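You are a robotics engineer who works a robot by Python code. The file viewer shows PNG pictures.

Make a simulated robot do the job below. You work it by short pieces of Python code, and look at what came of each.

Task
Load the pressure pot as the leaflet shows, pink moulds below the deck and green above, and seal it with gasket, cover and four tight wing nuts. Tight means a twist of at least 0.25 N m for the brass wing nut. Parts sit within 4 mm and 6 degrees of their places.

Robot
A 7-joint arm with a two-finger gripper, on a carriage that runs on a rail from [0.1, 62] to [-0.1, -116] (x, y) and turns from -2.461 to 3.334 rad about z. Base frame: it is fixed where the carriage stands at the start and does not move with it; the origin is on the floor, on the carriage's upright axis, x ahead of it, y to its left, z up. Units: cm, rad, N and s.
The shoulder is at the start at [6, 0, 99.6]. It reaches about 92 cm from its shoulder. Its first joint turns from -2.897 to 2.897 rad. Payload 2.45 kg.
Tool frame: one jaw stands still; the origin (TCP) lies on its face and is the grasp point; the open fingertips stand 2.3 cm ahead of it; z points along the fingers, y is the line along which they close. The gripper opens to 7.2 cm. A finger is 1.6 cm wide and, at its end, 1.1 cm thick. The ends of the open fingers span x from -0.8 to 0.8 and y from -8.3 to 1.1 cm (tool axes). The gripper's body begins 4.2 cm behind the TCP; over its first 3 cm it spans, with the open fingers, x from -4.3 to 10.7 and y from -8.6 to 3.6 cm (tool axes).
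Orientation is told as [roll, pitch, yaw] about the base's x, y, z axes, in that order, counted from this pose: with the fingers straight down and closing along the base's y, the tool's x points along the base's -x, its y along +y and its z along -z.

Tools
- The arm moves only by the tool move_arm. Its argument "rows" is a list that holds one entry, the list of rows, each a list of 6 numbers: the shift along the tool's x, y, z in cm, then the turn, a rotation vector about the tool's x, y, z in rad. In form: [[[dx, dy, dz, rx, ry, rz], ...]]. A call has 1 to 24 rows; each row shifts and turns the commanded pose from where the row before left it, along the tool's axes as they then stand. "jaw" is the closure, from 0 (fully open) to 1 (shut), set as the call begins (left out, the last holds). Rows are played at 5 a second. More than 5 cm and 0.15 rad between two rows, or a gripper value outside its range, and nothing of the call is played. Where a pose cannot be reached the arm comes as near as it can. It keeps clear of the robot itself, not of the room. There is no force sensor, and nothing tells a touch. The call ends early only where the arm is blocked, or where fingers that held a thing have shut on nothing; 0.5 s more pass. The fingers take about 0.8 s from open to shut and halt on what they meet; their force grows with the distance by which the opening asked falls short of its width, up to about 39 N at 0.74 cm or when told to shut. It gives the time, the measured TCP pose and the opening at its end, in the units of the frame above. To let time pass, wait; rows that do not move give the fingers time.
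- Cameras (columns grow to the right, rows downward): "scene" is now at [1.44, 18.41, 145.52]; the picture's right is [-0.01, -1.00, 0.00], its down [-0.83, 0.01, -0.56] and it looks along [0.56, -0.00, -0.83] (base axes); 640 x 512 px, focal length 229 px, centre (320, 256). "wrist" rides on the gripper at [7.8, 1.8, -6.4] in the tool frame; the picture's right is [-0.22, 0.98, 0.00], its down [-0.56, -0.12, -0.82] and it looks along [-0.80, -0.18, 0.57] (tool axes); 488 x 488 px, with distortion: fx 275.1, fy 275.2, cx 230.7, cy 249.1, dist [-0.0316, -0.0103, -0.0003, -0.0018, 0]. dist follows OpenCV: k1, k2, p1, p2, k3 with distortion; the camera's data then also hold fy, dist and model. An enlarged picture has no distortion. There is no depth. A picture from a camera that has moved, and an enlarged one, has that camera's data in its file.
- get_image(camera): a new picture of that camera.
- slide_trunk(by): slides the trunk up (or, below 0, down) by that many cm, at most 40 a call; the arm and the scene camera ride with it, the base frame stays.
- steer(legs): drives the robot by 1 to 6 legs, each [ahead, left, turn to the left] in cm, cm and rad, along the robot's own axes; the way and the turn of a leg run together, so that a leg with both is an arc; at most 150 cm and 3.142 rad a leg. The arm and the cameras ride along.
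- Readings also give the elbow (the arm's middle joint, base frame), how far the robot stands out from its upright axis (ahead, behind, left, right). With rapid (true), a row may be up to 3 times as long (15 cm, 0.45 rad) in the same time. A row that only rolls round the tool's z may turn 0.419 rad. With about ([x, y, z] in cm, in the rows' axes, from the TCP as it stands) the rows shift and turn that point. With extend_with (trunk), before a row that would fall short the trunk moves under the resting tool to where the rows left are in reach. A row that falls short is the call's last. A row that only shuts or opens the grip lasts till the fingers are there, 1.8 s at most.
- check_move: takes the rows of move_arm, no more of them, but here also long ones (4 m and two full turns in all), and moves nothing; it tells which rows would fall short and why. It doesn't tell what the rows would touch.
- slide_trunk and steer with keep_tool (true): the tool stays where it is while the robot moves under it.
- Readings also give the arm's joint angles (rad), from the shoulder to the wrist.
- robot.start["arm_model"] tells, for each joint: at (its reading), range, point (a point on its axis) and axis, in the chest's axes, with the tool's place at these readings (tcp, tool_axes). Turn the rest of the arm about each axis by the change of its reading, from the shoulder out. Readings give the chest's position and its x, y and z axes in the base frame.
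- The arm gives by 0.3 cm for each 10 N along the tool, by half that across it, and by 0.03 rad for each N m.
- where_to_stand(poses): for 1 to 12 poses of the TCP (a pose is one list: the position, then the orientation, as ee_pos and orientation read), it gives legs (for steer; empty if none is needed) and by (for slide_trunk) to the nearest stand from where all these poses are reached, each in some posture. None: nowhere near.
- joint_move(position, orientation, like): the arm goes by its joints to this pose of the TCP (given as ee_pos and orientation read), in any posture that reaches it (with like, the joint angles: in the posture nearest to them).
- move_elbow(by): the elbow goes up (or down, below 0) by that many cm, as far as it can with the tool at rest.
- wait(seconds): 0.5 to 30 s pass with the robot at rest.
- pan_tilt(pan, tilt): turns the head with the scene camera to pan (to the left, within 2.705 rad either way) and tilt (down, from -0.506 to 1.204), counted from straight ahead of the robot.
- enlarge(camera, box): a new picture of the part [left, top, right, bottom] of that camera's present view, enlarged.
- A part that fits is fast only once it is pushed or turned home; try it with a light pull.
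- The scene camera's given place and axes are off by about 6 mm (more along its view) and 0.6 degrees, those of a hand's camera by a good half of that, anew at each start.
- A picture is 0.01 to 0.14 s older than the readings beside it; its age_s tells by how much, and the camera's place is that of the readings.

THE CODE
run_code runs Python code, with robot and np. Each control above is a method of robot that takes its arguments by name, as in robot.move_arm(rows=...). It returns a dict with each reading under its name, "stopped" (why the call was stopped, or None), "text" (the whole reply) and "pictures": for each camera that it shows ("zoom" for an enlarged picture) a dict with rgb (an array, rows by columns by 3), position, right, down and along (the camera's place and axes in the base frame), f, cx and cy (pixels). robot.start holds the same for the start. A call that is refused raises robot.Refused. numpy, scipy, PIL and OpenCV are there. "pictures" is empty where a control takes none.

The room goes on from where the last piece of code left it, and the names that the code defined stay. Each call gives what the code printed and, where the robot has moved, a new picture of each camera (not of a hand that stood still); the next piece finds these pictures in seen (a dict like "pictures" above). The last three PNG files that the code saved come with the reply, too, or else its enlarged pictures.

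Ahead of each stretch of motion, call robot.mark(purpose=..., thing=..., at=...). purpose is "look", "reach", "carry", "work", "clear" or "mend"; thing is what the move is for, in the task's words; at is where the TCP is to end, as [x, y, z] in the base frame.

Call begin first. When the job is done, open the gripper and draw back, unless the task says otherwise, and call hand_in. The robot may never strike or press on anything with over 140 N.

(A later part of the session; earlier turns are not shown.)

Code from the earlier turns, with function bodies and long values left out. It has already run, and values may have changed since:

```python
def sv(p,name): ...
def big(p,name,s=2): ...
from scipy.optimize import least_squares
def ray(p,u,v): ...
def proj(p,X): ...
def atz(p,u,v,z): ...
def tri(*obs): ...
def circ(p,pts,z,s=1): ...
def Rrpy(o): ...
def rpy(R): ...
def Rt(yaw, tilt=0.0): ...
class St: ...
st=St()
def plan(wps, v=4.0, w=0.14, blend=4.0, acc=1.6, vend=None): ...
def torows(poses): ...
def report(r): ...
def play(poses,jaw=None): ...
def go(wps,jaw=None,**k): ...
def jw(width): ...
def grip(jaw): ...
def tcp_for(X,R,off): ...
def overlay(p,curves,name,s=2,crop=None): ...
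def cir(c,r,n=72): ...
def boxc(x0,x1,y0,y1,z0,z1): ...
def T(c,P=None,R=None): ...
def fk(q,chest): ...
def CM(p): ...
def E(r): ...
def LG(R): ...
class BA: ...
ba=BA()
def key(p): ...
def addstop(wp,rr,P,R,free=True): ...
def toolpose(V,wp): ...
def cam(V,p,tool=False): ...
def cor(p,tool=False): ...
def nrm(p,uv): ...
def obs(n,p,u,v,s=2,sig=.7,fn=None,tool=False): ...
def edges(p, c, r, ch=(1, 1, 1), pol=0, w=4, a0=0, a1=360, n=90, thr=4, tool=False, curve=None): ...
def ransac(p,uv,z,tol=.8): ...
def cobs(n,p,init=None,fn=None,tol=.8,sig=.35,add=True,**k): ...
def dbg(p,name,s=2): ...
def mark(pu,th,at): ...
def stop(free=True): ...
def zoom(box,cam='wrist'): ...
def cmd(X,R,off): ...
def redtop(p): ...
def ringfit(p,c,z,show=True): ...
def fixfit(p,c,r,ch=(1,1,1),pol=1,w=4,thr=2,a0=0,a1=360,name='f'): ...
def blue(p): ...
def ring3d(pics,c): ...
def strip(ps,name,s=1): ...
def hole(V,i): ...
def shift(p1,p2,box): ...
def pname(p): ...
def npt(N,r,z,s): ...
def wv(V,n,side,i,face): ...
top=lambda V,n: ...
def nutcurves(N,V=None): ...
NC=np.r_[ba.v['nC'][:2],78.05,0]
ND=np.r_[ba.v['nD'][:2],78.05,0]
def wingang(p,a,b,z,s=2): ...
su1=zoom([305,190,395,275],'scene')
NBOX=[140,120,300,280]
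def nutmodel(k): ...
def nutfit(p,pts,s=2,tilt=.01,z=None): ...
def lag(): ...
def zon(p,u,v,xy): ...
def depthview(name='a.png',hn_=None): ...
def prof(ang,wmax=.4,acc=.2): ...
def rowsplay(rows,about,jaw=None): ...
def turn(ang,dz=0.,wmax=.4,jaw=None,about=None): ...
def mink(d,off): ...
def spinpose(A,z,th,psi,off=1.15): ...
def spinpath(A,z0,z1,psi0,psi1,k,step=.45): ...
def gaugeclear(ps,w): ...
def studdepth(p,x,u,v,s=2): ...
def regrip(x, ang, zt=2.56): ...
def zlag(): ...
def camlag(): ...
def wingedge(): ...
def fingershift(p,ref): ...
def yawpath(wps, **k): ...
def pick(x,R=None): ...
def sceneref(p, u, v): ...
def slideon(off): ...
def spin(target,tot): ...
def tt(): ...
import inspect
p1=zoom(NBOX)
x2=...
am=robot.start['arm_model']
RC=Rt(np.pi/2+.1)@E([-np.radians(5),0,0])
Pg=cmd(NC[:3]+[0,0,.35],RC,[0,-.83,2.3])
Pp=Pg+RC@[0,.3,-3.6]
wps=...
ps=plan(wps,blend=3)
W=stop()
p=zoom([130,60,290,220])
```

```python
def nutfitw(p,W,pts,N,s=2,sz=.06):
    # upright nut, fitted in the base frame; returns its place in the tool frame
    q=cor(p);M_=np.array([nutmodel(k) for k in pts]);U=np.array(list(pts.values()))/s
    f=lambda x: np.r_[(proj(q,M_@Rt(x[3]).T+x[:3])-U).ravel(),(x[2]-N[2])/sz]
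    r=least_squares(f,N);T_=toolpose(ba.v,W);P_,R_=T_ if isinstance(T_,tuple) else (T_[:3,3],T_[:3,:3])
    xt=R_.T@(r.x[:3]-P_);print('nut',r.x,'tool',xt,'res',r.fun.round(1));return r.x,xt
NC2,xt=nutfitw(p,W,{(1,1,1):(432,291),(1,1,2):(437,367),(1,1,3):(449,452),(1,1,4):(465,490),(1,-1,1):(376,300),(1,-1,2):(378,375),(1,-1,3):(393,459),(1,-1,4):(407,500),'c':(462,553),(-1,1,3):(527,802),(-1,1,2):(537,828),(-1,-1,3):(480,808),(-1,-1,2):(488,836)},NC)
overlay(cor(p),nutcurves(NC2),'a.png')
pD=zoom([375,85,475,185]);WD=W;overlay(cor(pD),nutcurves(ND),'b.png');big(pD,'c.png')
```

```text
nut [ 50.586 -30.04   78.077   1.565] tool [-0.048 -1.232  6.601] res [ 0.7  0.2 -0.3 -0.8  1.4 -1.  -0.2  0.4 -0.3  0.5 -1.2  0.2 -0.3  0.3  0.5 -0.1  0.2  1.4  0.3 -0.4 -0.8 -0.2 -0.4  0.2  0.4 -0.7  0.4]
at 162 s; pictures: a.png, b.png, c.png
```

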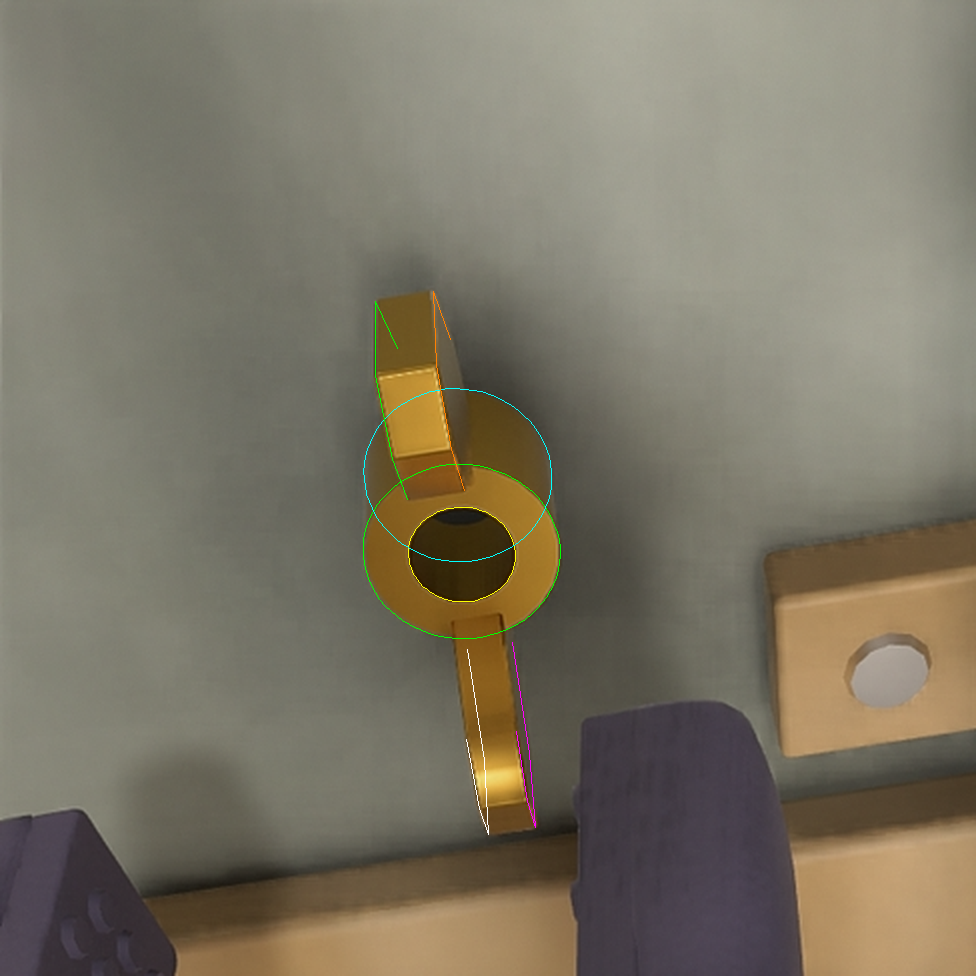

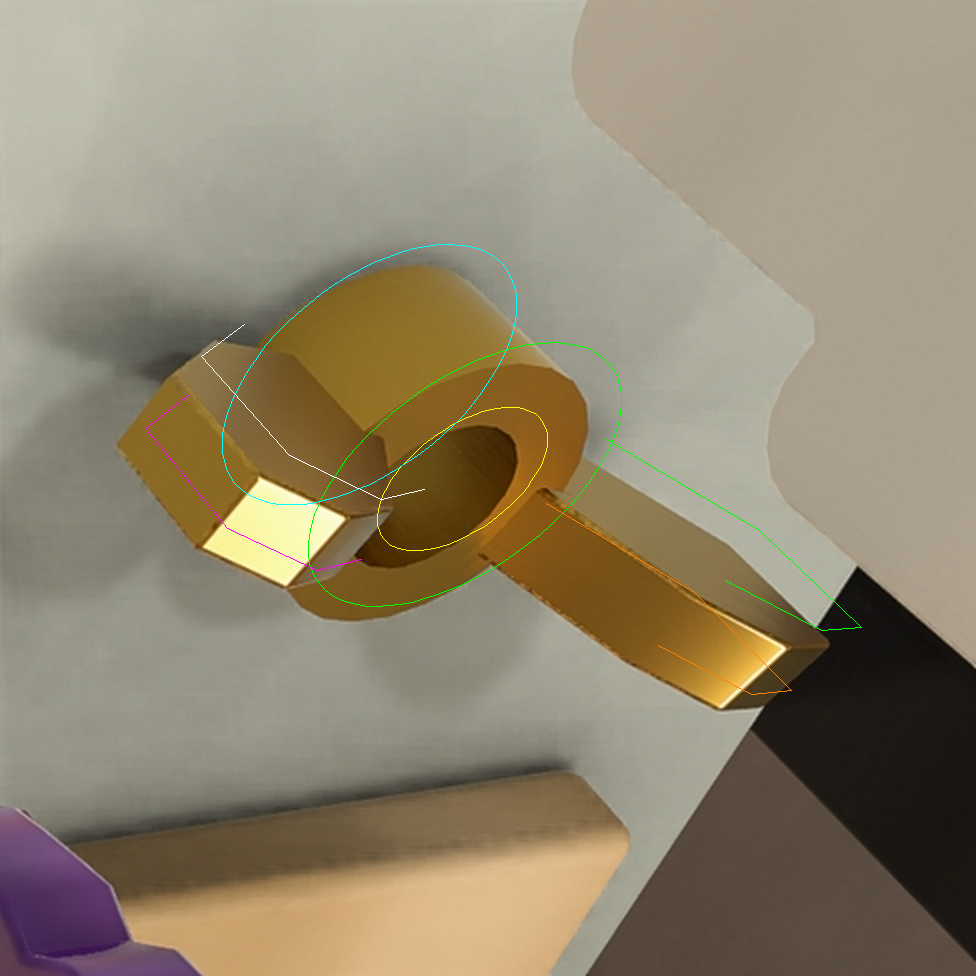

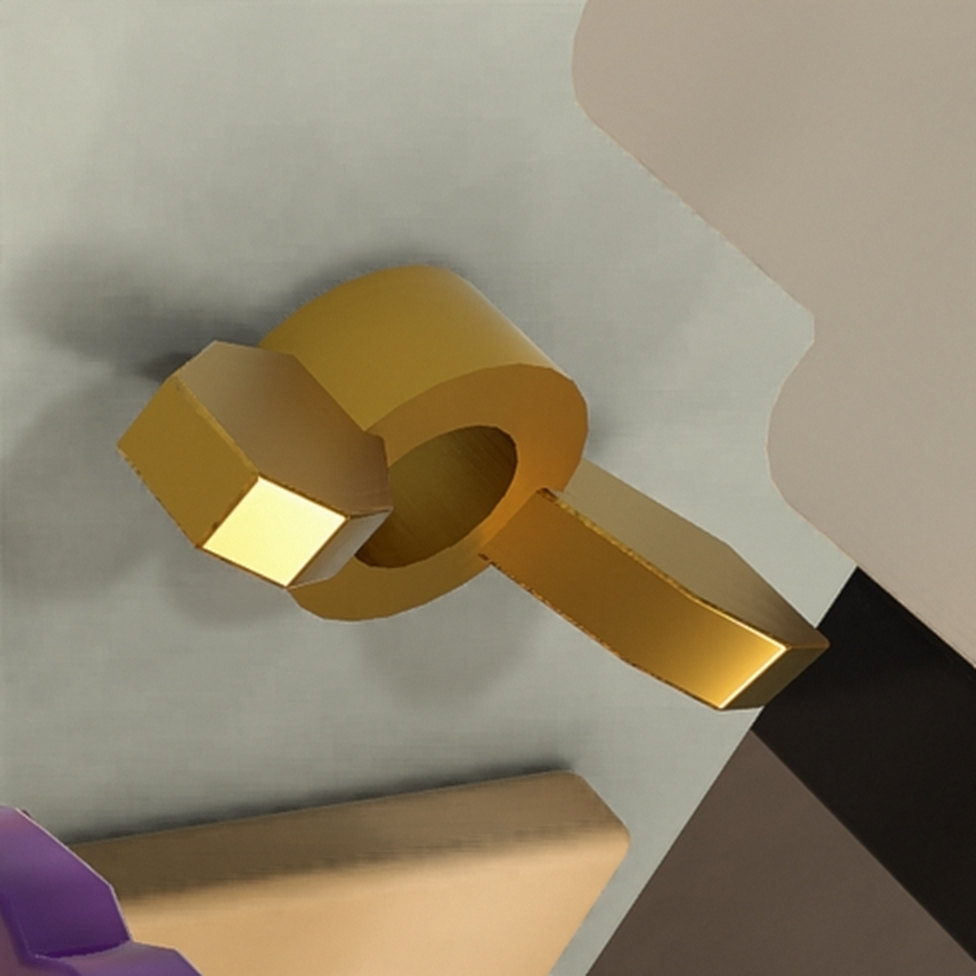

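```python
R=st.R.copy();Pg=st.P+R@xt-R@[0,-.86,2.65];mark('reach','wing nut',Pg)
go([(Pg+R@[0,.28,-.4],R,1.),(Pg,R,.4)],jaw=jw(2.45),blend=.2);grip(1)
p=zoom(NBOX);big(p,'a.png')
```

```text
t 163.9 stop None pos [49.85, -30.33, 80.79] err [ 0.032 -0.239  0.348] rot err [-0.001  0.001  0.   ] w 2.39 q [0.471, 0.859, -0.168, 1.695, -0.086, 0.775, -2.552] chest [-0.08, -0.0, 99.7]
t 164.7 stop None pos [49.85, -30.33, 80.8] err [ 0.032 -0.239  0.358] rot err [-0.001 -0.001  0.   ] w 1.35 q [0.471, 0.857, -0.168, 1.695, -0.086, 0.775, -2.552] chest [-0.08, -0.0, 99.7]
at 165 s; pictures: scene, wrist, a.png
```

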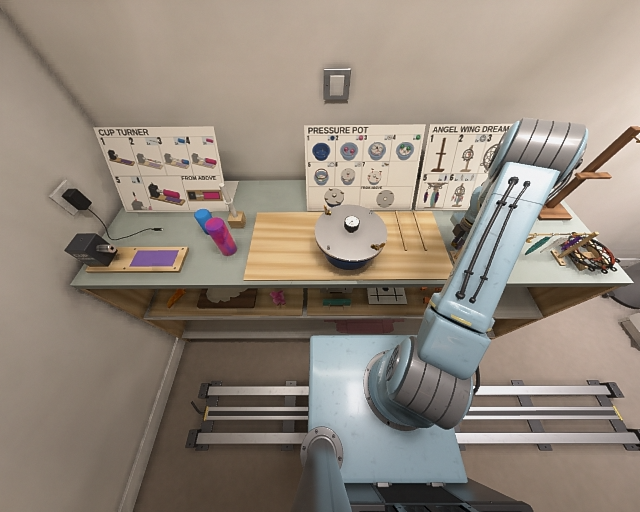

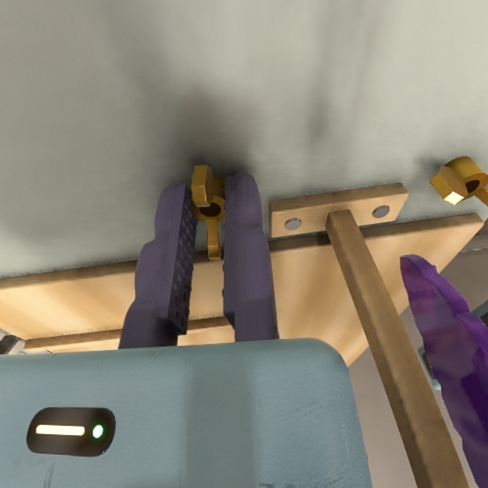

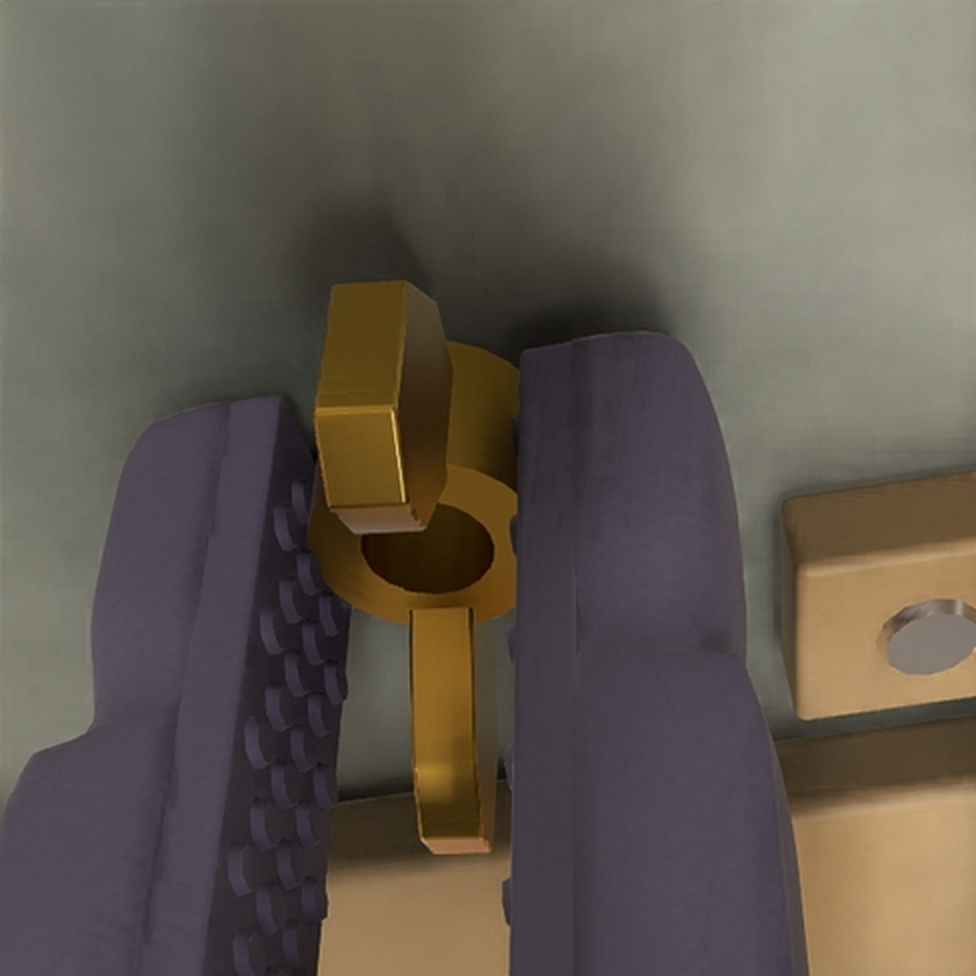

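```python
pts={(1,1,0):(436,302),(1,1,1):(406,281),(1,1,2):(395,406),(1,1,3):(408,505),(1,1,4):(424,529),(1,-1,1):(332,284),(1,-1,2):(315,410),(1,-1,3):(331,508),(1,-1,4):(351,533),'c':(427,547),(-1,1,3):(487,838),(-1,1,2):(491,852),(-1,-1,3):(421,839),(-1,-1,2):(431,853)}
xn=nutfit(p,pts,tilt=.1,z=2.63)
ND2,_=nutfitw(pD,WD,{(-1,-1,0):(217,341),(-1,-1,1):(173,376),(-1,-1,2):(258,475),(-1,-1,3):(348,518),(-1,-1,4):(392,508),(-1,1,1):(117,446),(-1,1,2):(199,547),(-1,1,3):(287,588),(1,-1,3):(786,647),(1,-1,2):(829,643),(1,1,3):(719,708),(1,1,2):(763,706)},ND)
print(ba.v['stFRt'],ba.v['stNLt'],ba.v['stNRt'],ba.v['stFLt'],ba.v['d0'])
print(st.last['text'])
```

```text
nut in hand [-0.004 -0.691  2.554 -0.017  0.001  0.133] rms 0.77
nut [ 39.752 -29.058  78.021  -0.419] tool [-2.055  9.414  7.586] res [-0.3  0.8 -0.2 -0.1 -0.1 -0.2  0.6 -0.2  0.6 -0.3  0.   0.4 -0.7 -0.3 -0.1  0.1  1.2 -0.4 -0.1  0.2  0.4  0.6 -1.3 -0.4 -0.5]
[55.725  1.666 91.19 ] [41.322 16.097 91.182] [41.309  1.685 91.22 ] [55.743 16.078 91.169] [ 0.058 -0.064 -0.034  0.001  0.001  0.002]
clock: 164.7
ee_pos: [49.85, -30.33, 80.8]
orientation: [0.086, 0.001, 1.671]
width: 1.35
joint angles: [0.471, 0.857, -0.168, 1.695, -0.086, 0.775, -2.552]
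elbow: [35.19, -15.58, 123.39]
joints allow a turn about the tool's z of: [6.283, -1.047]
trunk travel left (down, up): [-47.9, 11.1]
robot x, y, heading: [0.22, -0.08, -0.002]
stands out: [58.4, 22.8, 83.0, 137.0]
chest position: [-0.08, -0.0, 99.7]
chest axes: [[1.0, 0.0, 0.0], [0.0, 1.0, 0.0], [0.0, 0.0, 1.0]]
head pan, tilt: [-0.007, 0.976]
at 165 s; pictures: none, as the robot has not moved
```

```python
xn=nutfit(p,pts,tilt=.02,z=2.55);hn=xn[:3].copy()
psi_s=1.1;R1=Rt(psi_s);Pa=cmd(ba.v['stFRt'],R1,hn)+[0,0,1.3]
mark('carry','wing nut',Pa)
go([(st.P+st.R@[0,0,-8],st.R,3.),(Pa+[-.8,-9,1.6],R1,4.),(Pa+[0,0,1.2],R1,3.),(Pa,R1,1.2)],blend=3.5);st.psi=psi_s
W=stop();p=zoom([140,90,300,250]);big(p,'a.png');overlay(cor(p),[cir(ba.v['stFRt'],.31),[ba.v['stFRt']]],'b.png')
pn=zoom(NBOX);big(pn,'c.png')
```

```text
nut in hand [ 0.023 -0.685  2.532 -0.016  0.003  0.134] rms 0.68
t 168.2 stop None pos [54.98, 1.94, 95.29] err [-0.086 -0.121  0.234] rot err [-0.    -0.002  0.002] w 1.35 q [-0.274, 0.529, -0.321, 1.829, -0.033, 0.955, -1.515] chest [-0.08, -0.0, 99.76]
at 168 s; pictures: scene, wrist, a.png, b.png, c.png
```

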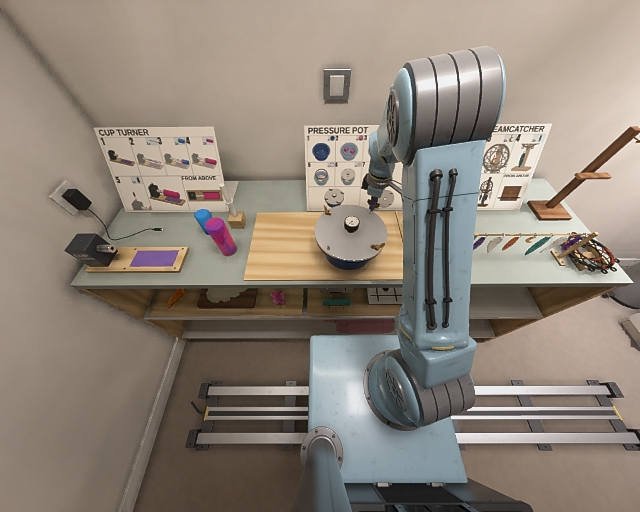

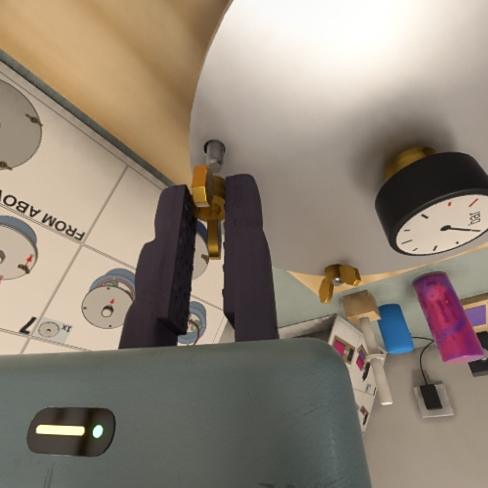

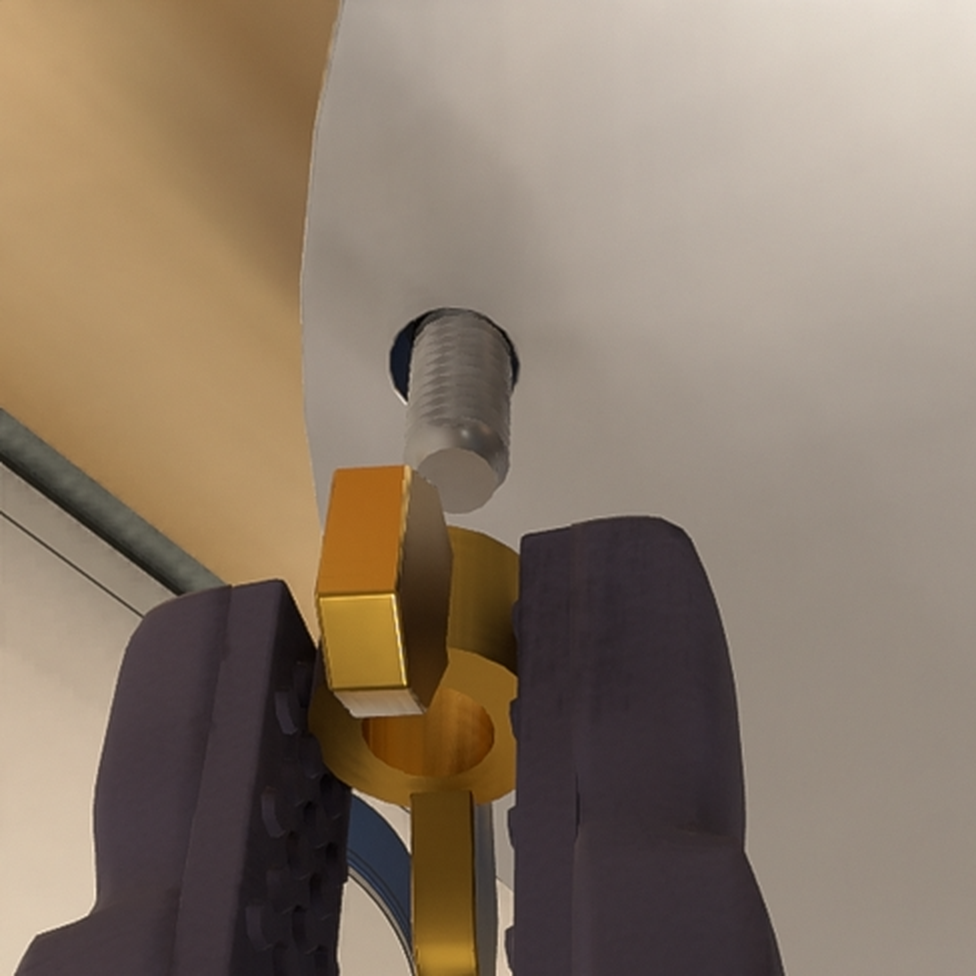

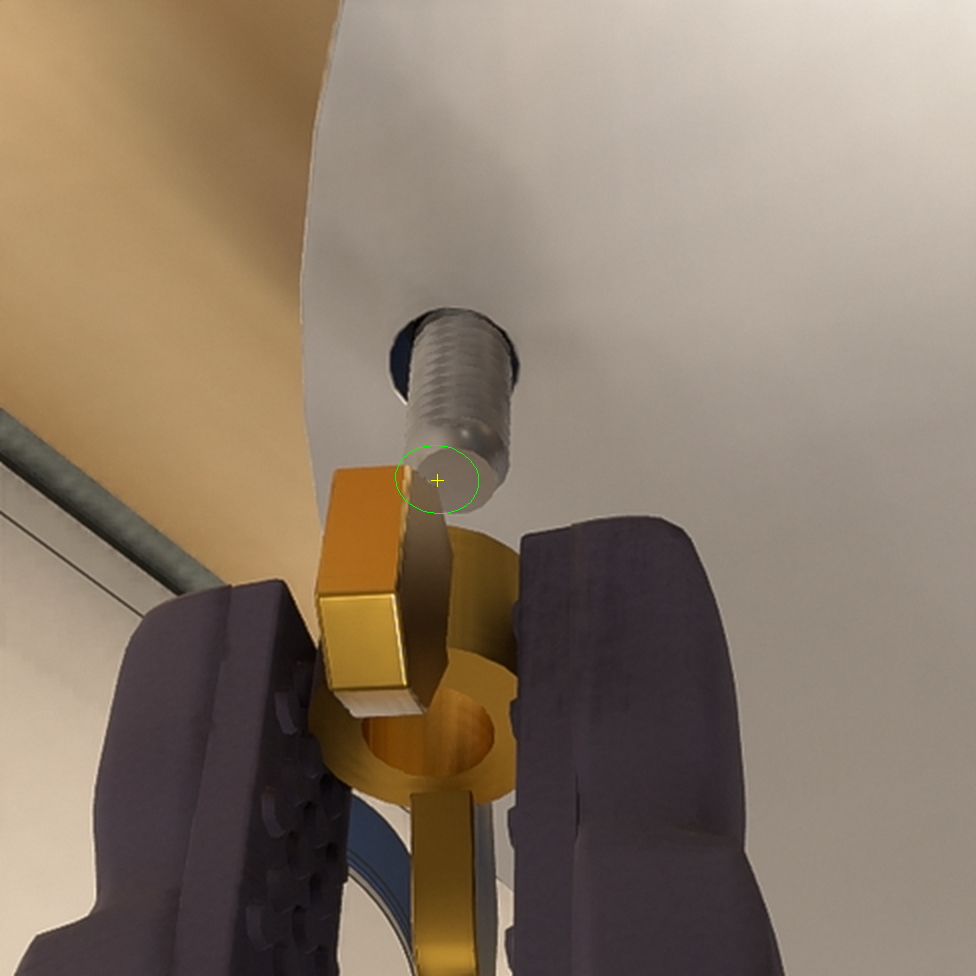

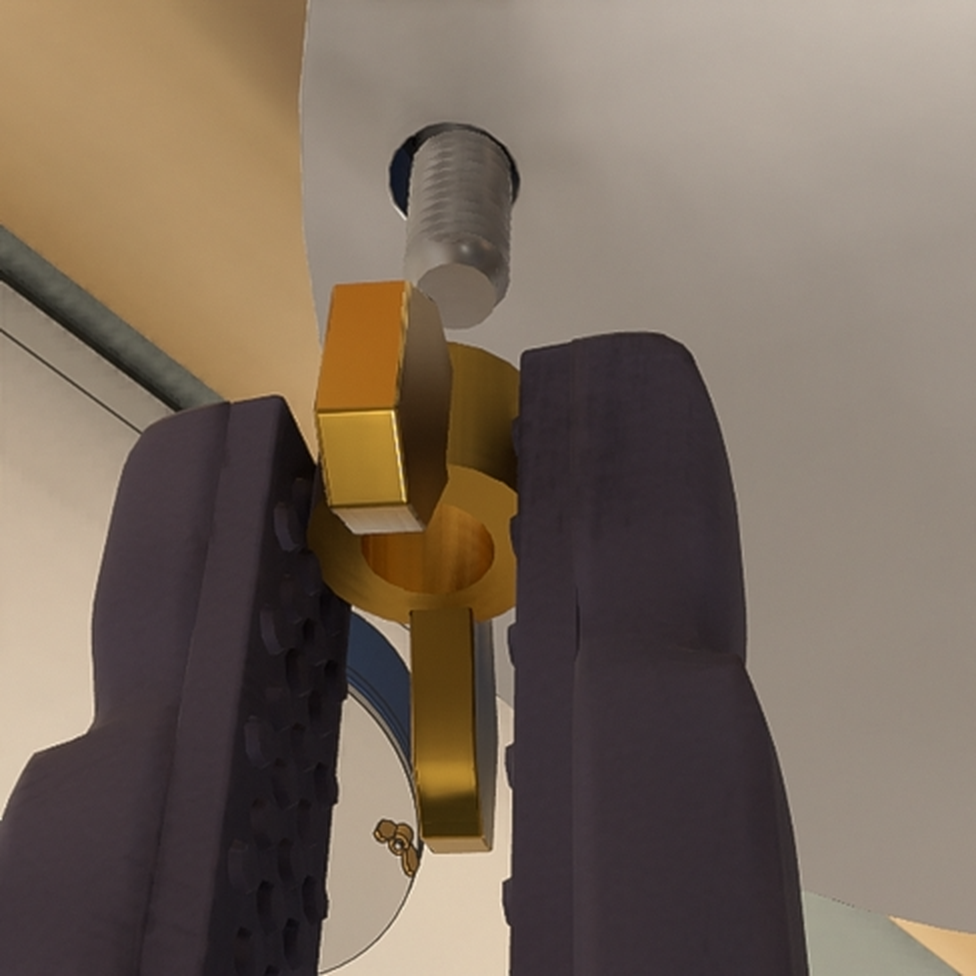

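```python
print('plain',atz(cor(p),457/2,480/2,91.19))
obs('stFRt',p,457,480);ba.solve()
P_,R_=toolpose(ba.v,W);off=P_+R_@hn-ba.v['stFRt'];print('off',off,ba.v['stFRt'],P_-st.P,P_-st.last['ee_pos'])
s=zoom([305,190,395,275],'scene');big(s,'a.png');big(su1,'b.png')
```

```text
plain [55.611  1.757 91.19 ]
large residuals {'pink@z3': 2.2, 'T8': 2.3, 'T11': 2.2, 'T13': 2.6, 'T14': 2.9, 'T16': 2.5, 'T18': 2.5, 'gko@b2r': 2.6, 'T25': 2.4, 'T34': 2.5, 'T39': 2.3, 'T40': 3.5, 'T41': 3.3}
off [-0.01  -0.124  1.541] [55.719  1.677 91.193] [ 0.039 -0.181  0.21 ] [ 0.126 -0.059 -0.024]
at 168 s; pictures: a.png, b.png
```

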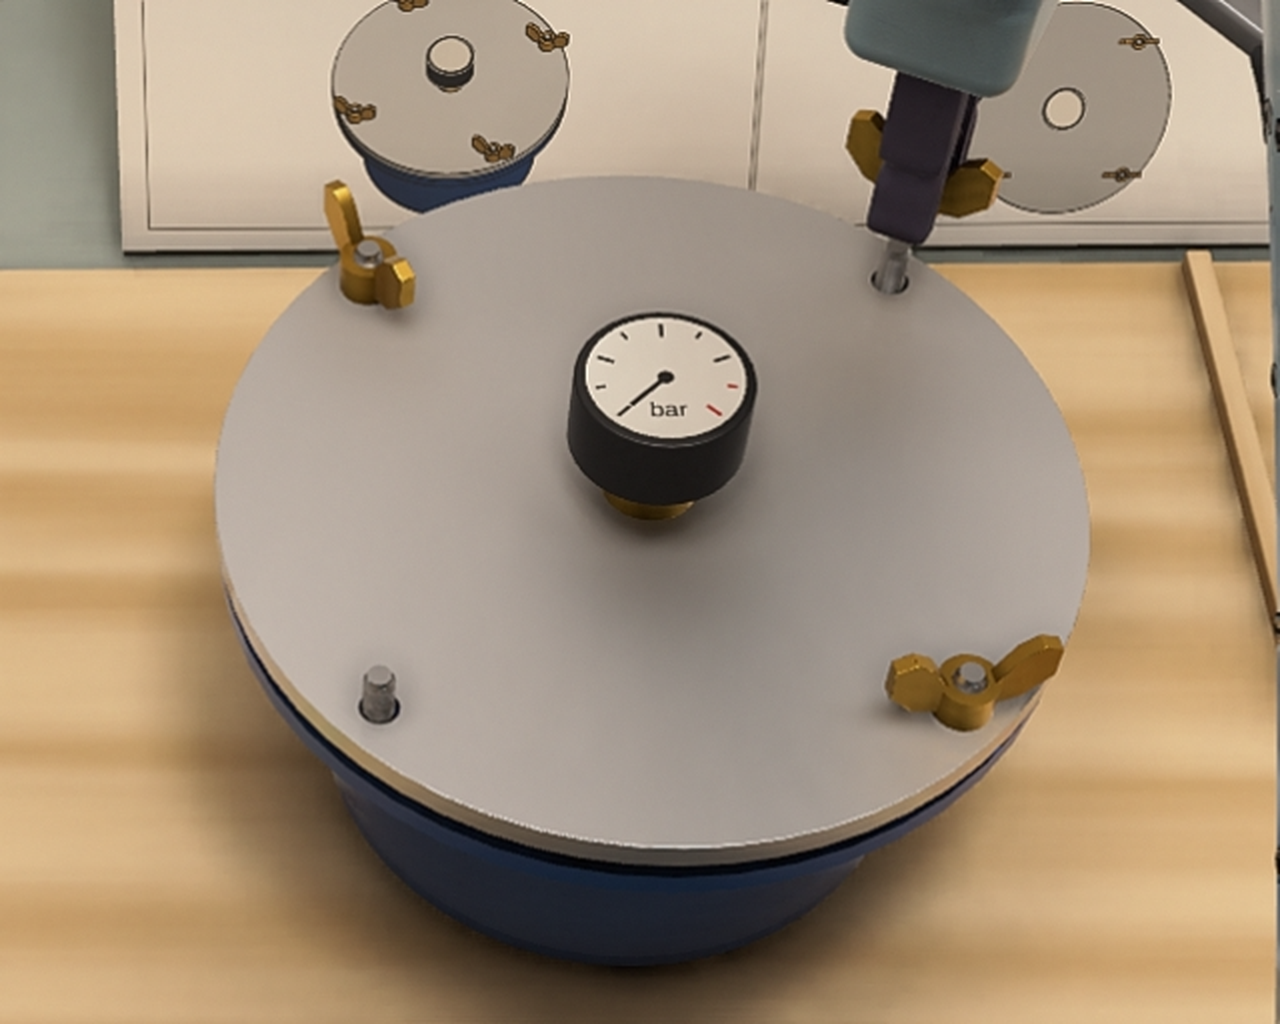

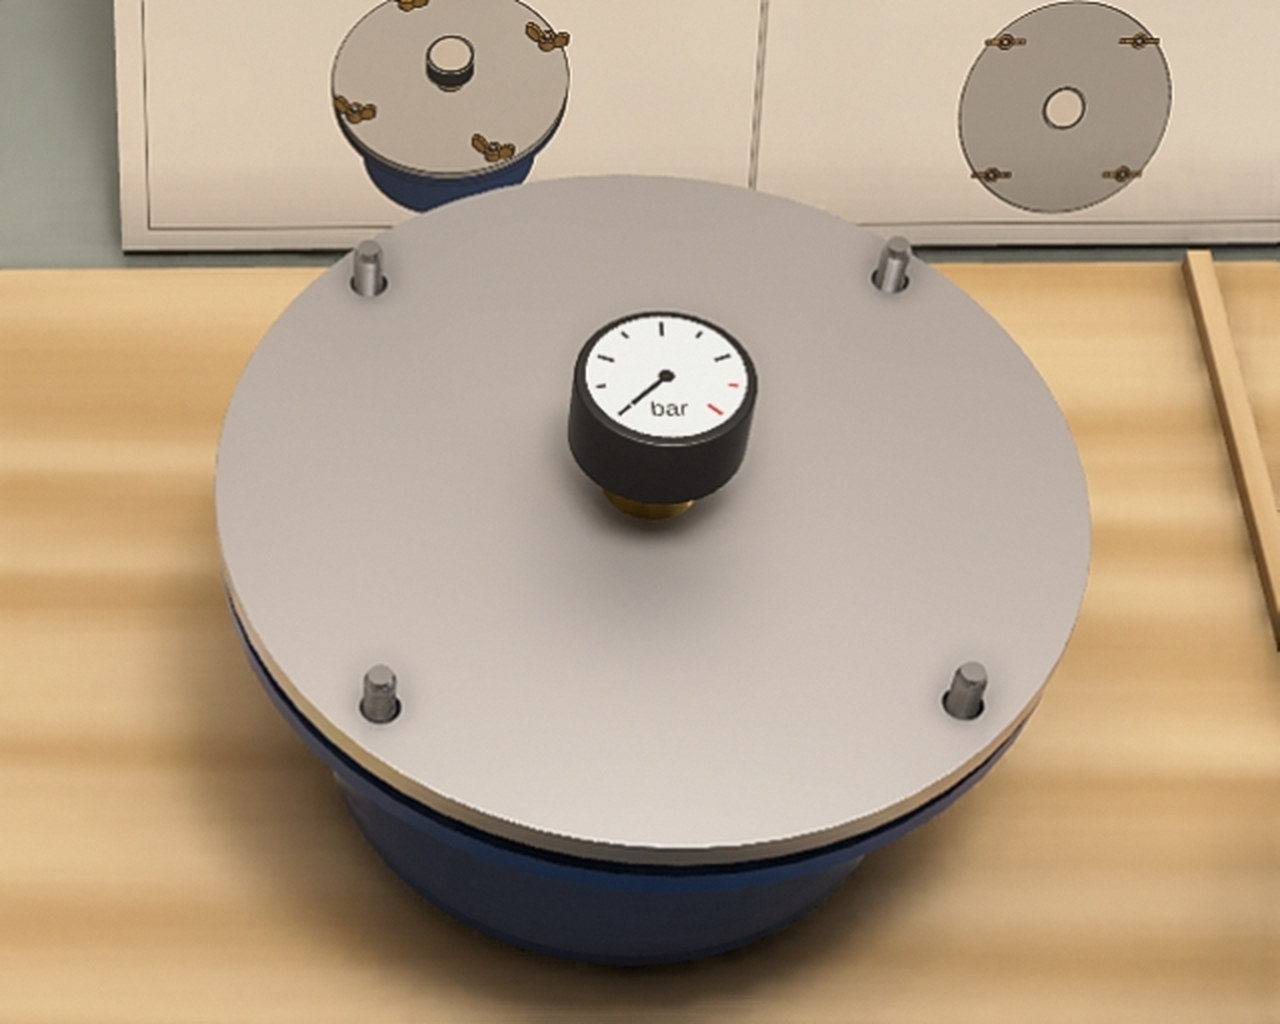

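```python
slideon(off)
p=depthview('a.png');pn=zoom(NBOX);big(pn,'b.png')
```

```text
t 169.8 stop None pos [55.02, 2.0, 92.9] err [-0.056 -0.185  0.445] rot err [-0.002 -0.001  0.002] w 1.35 q [-0.265, 0.564, -0.305, 1.854, 0.002, 0.881, -1.501] chest [-0.1, -0.01, 99.76]
at 170 s; pictures: scene, wrist, a.png, b.png
```

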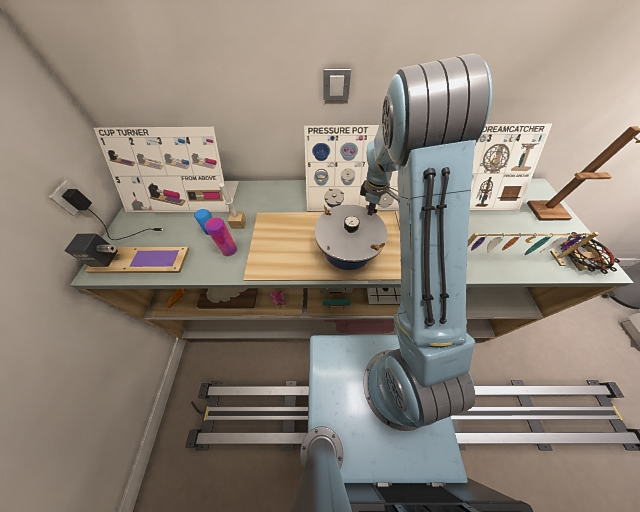

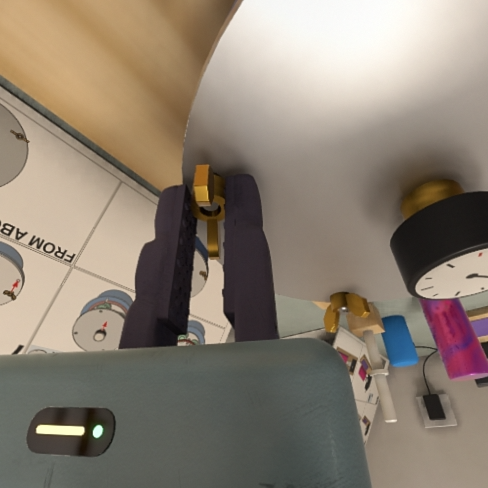

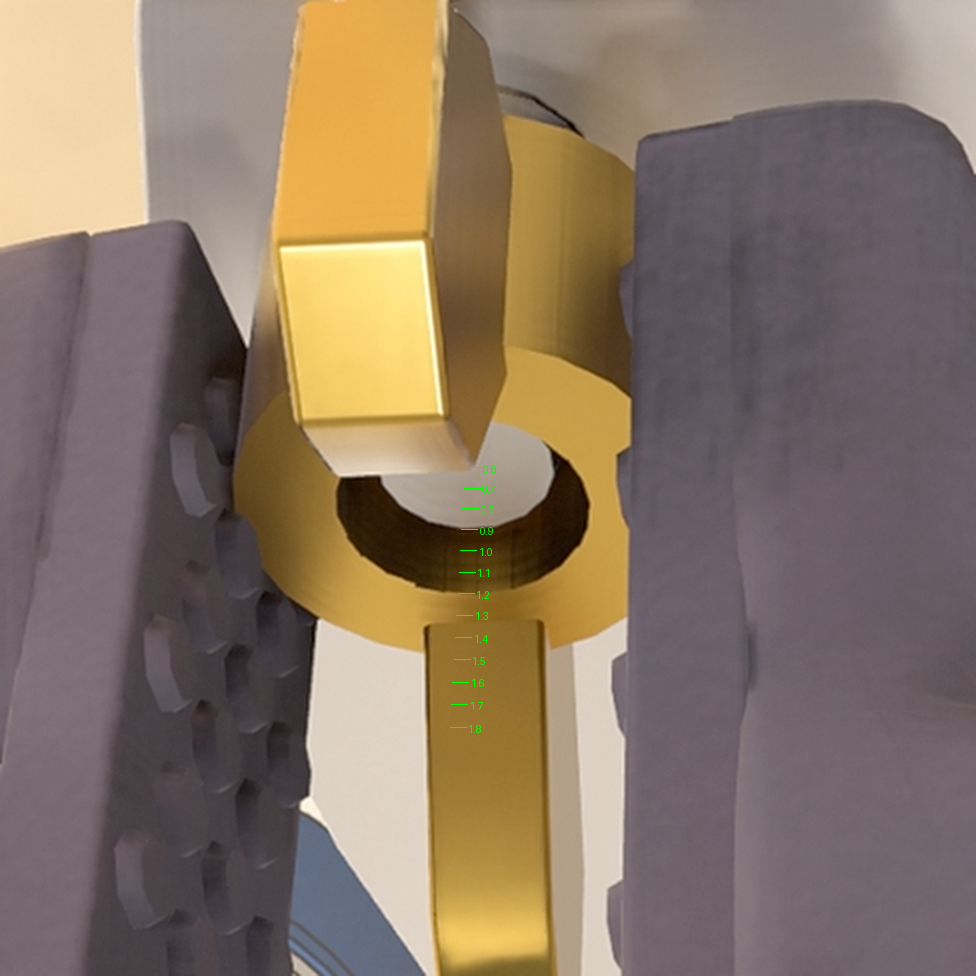

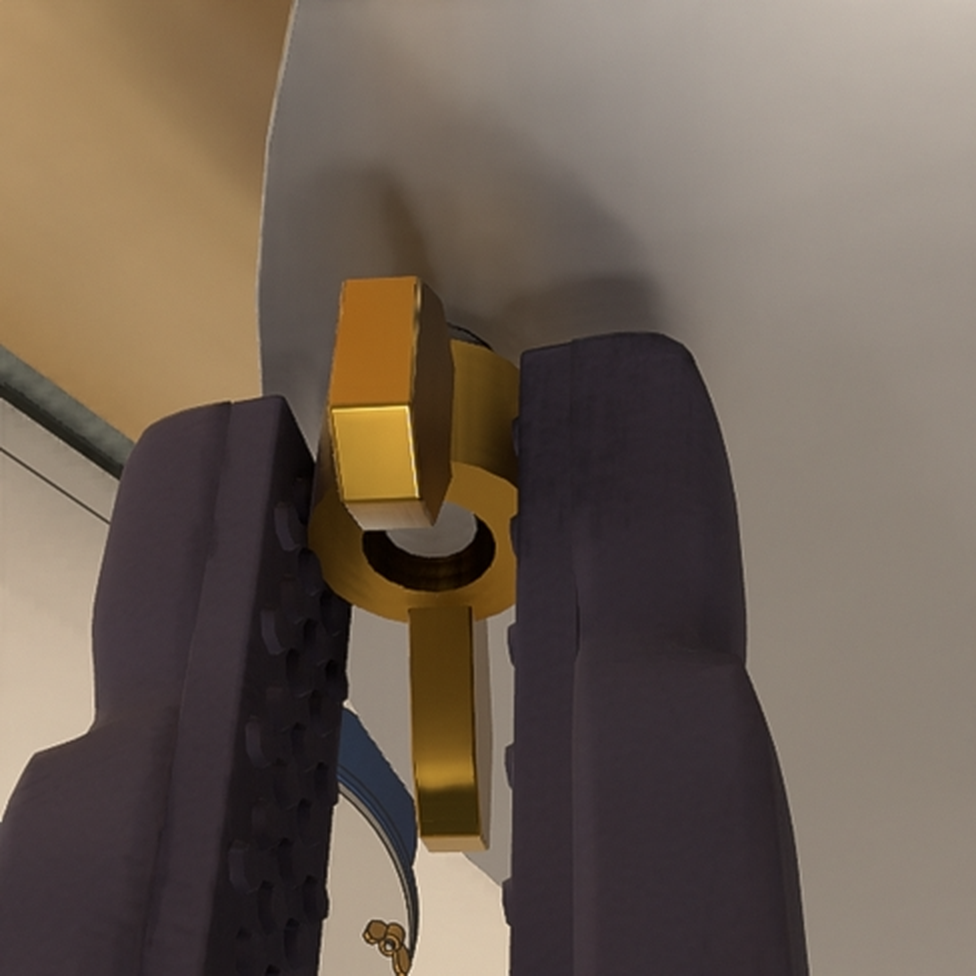

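```python
xn=nutfit(pn,{(1,1,0):(441,297),(1,1,1):(416,276),(1,1,2):(411,405),(1,1,3):(421,499),(1,1,4):(435,526),(1,-1,1):(343,281),(1,-1,2):(329,405),(1,-1,3):(344,501),(1,-1,4):(362,529),'c':(429,546),(-1,1,3):(485,836),(-1,1,2):(489,850),(-1,-1,3):(418,836),(-1,-1,2):(428,851)},z=2.53)
a0=psi_s-xn[5]
mark('work','wing nut',st.P)
turn(1.6,-.03,wmax=.272);st.psi-=1.6;tot=1.6
print(zlag());p=depthview('a.png')
```

```text
nut in hand [ 0.041 -0.691  2.542  0.001  0.004  0.158] rms 0.77
t 171.6 stop None pos [56.05, 2.44, 92.85] err [ 0.025 -0.004  0.365] rot err [-0.002 -0.002  0.007] w 1.35 q [-0.586, 0.698, -0.784, 1.817, 0.34, 1.04, -0.272] chest [-0.08, -0.02, 99.73]
0.007008494158314699
at 172 s; pictures: scene, wrist, a.png
```

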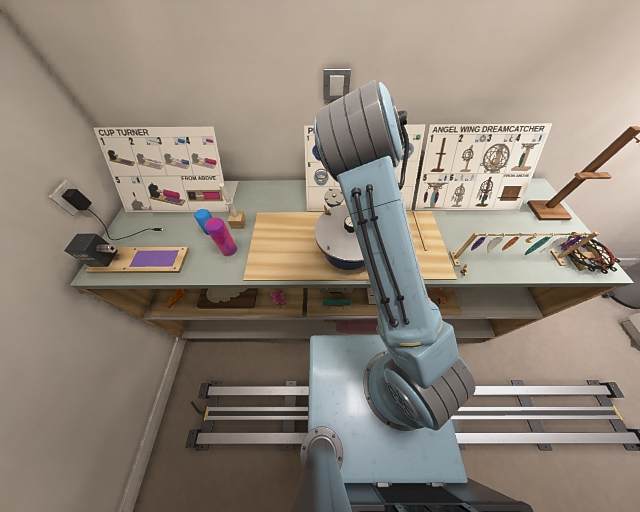

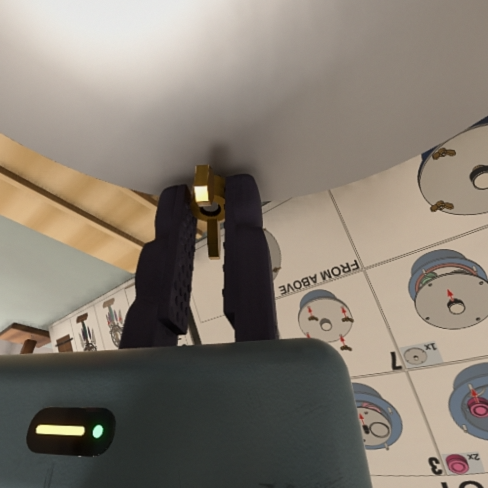

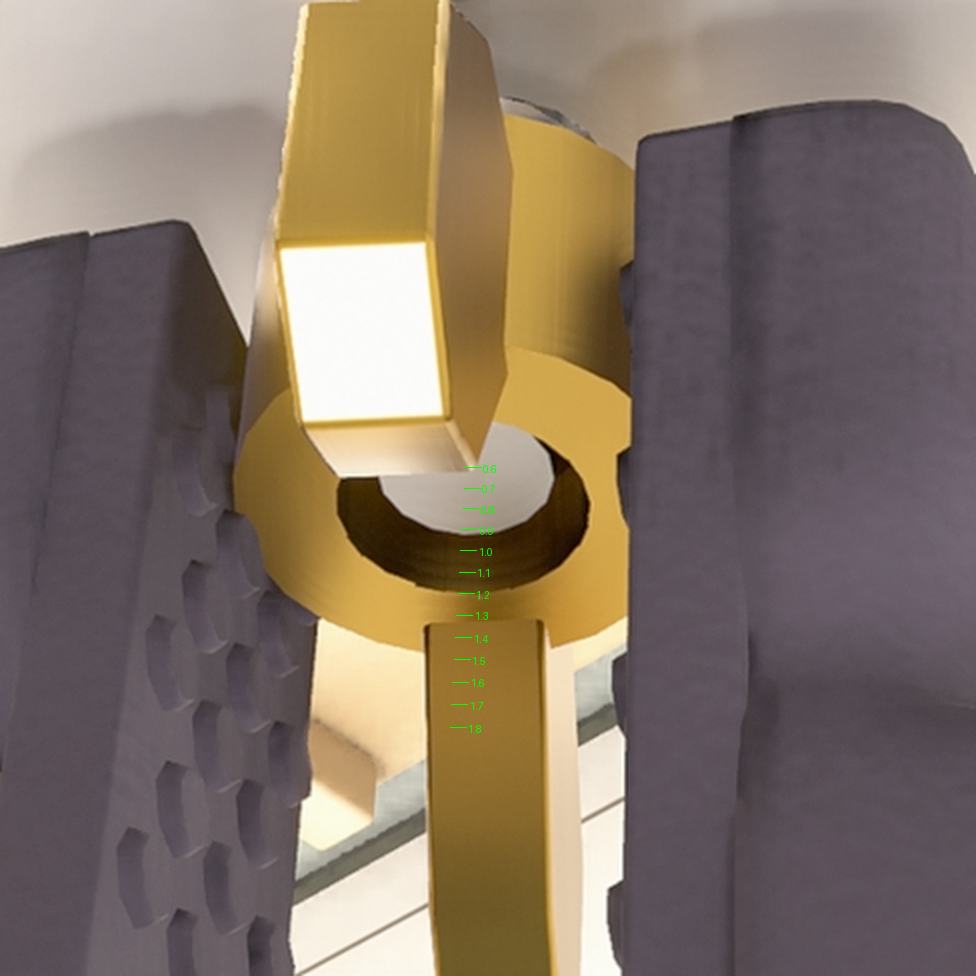

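```python
def spin(target,tot,stud,w=3.75,dry=False):
    A=st.P+st.R@[hn[0],hn[1],0];A[:2]=.3*A[:2]+.7*(stud-ba.v['d0'][:3])[:2];dpsi=tot+8*np.pi-.81-target-xn[5]
    SP=spinpath(A,A[2]+.1,A[2]-.12,st.psi,st.psi+dpsi,4,step=.51);gc=gaugeclear(SP,w);print(len(SP),'gauge clearance',gc,A,st.psi+dpsi)
    if dry: return SP
    assert gc>.45
    mark('work','wing nut',SP[-1][0]);grip(jw(w));play(SP);st.psi+=dpsi
    return zoom(NBOX)
p=spin(24.4,tot,ba.v['stFRt']);big(p,'a.png')
```

```text
48 gauge clearance 9.293133341257686 [55.666  1.779 92.485] 0.8646136933306348
t 172.4 stop None pos [55.93, 2.61, 92.82] err [-0.095  0.166  0.335] rot err [-0.004  0.001 -0.002] w 3.71 q [-0.588, 0.702, -0.785, 1.817, 0.344, 1.038, -0.265] chest [-0.08, -0.0, 99.72]
t 177.7 stop None pos [55.32, 2.96, 93.01] err [-0.137  0.05   0.535] rot err [-0.001  0.005 -0.002] w 3.71 q [-0.466, 0.621, -0.574, 1.838, 0.192, 0.956, -0.77] chest [-0.1, -0.0, 99.76]
t 182.8 stop None pos [54.55, 2.41, 93.04] err [-0.241 -0.116  0.675] rot err [0.    0.004 0.003] w 3.71 q [-0.335, 0.567, -0.389, 1.866, 0.063, 0.895, -1.319] chest [-0.08, -0.01, 99.69]
at 183 s; pictures: scene, wrist, a.png
```

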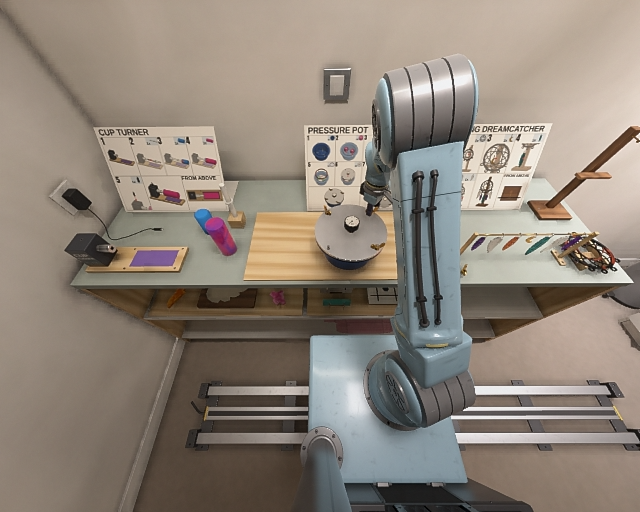

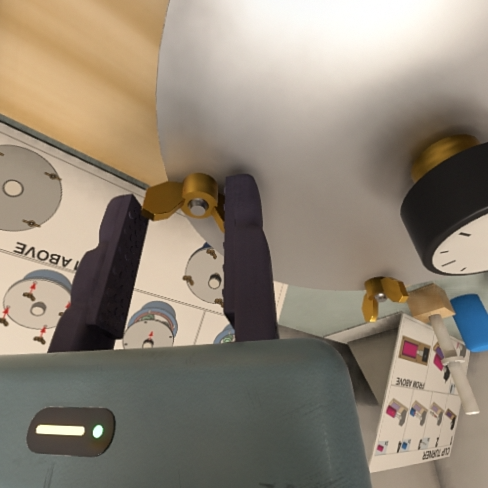

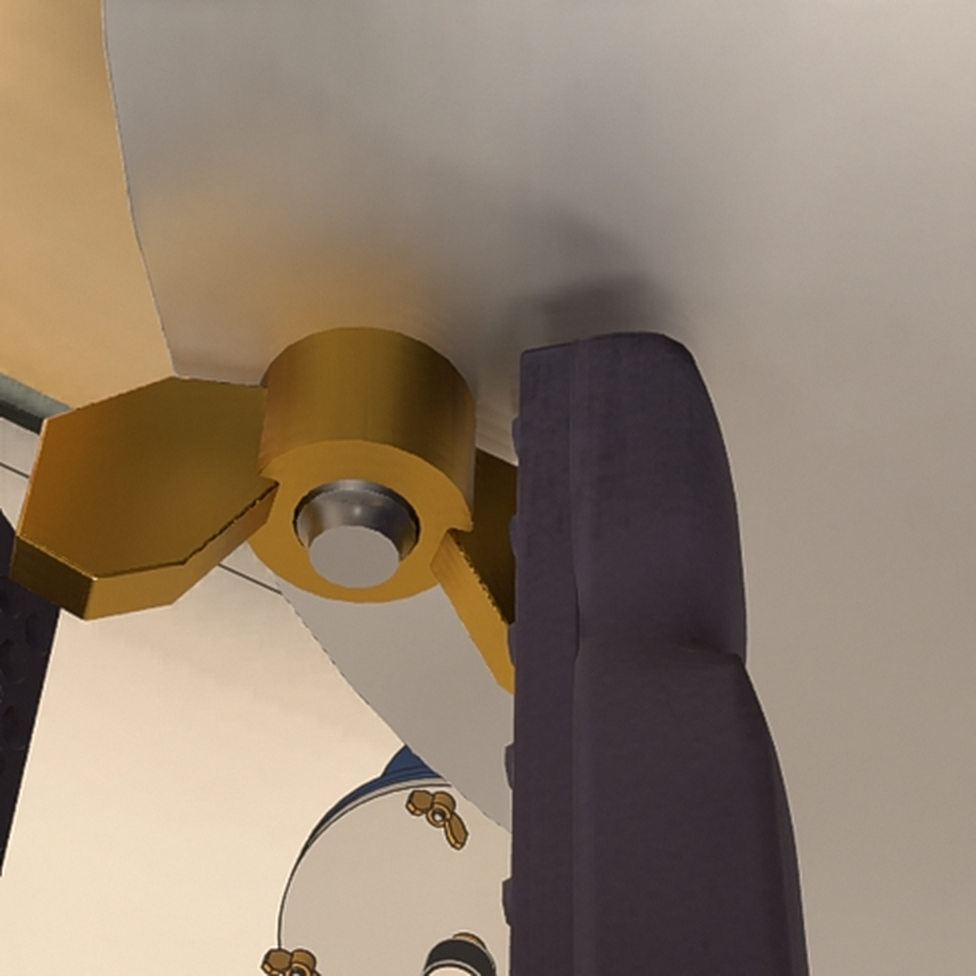

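```python
x=nutfit(p,{(1,1,0):(173,377),(1,1,1):(45,419),(1,1,2):(19,538),(1,1,3):(96,577),(1,1,4):(187,563),(1,-1,2):(10,578),(1,-1,3):(85,618),(1,-1,4):(172,603),'c':(356,523)})
studdepth(p,x,353,557);print('total',tt()+x[5]);print(st.P+st.R@x[:3], st.last['ee_pos']+st.R@x[:3])
```

```text
nut in hand [-0.204 -1.296  3.097 -0.002  0.005 -0.984] rms 0.76
depth 1.414 [ 0.001 -0.003]
total 24.225785335597948
[55.909  1.84  89.268] [55.668  1.724 89.943]
at 183 s; pictures: none, as the robot has not moved
```

```python
ang=-x[5]-.35;mark('reach','wing nut',st.P+st.R@x[:3]-Rt(st.psi+ang)@[0,-.76,2.62])
regrip(x,ang,zt=2.62);st.psi+=ang;hn=np.array([0,-.69,2.62])
ref=zoom(NBOX);big(ref,'a.png');print(tt(),zlag(),camlag())
```

```text
t 184.2 stop None pos [54.94, 1.74, 92.54] err [-0.211 -0.155  0.652] rot err [0.    0.001 0.005] w 3.71 q [-0.18, 0.56, -0.192, 1.857, -0.075, 0.864, -1.827] chest [-0.1, -0.0, 99.69]
t 185.0 stop None pos [54.99, 1.73, 92.54] err [-0.161 -0.165  0.652] rot err [0.    0.006 0.007] w 1.34 q [-0.178, 0.56, -0.192, 1.854, -0.079, 0.867, -1.831] chest [-0.09, -0.0, 99.69]
24.57578533559795 0.00717162075233211 0.0076806769742721465
at 185 s; pictures: scene, wrist, a.png
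```

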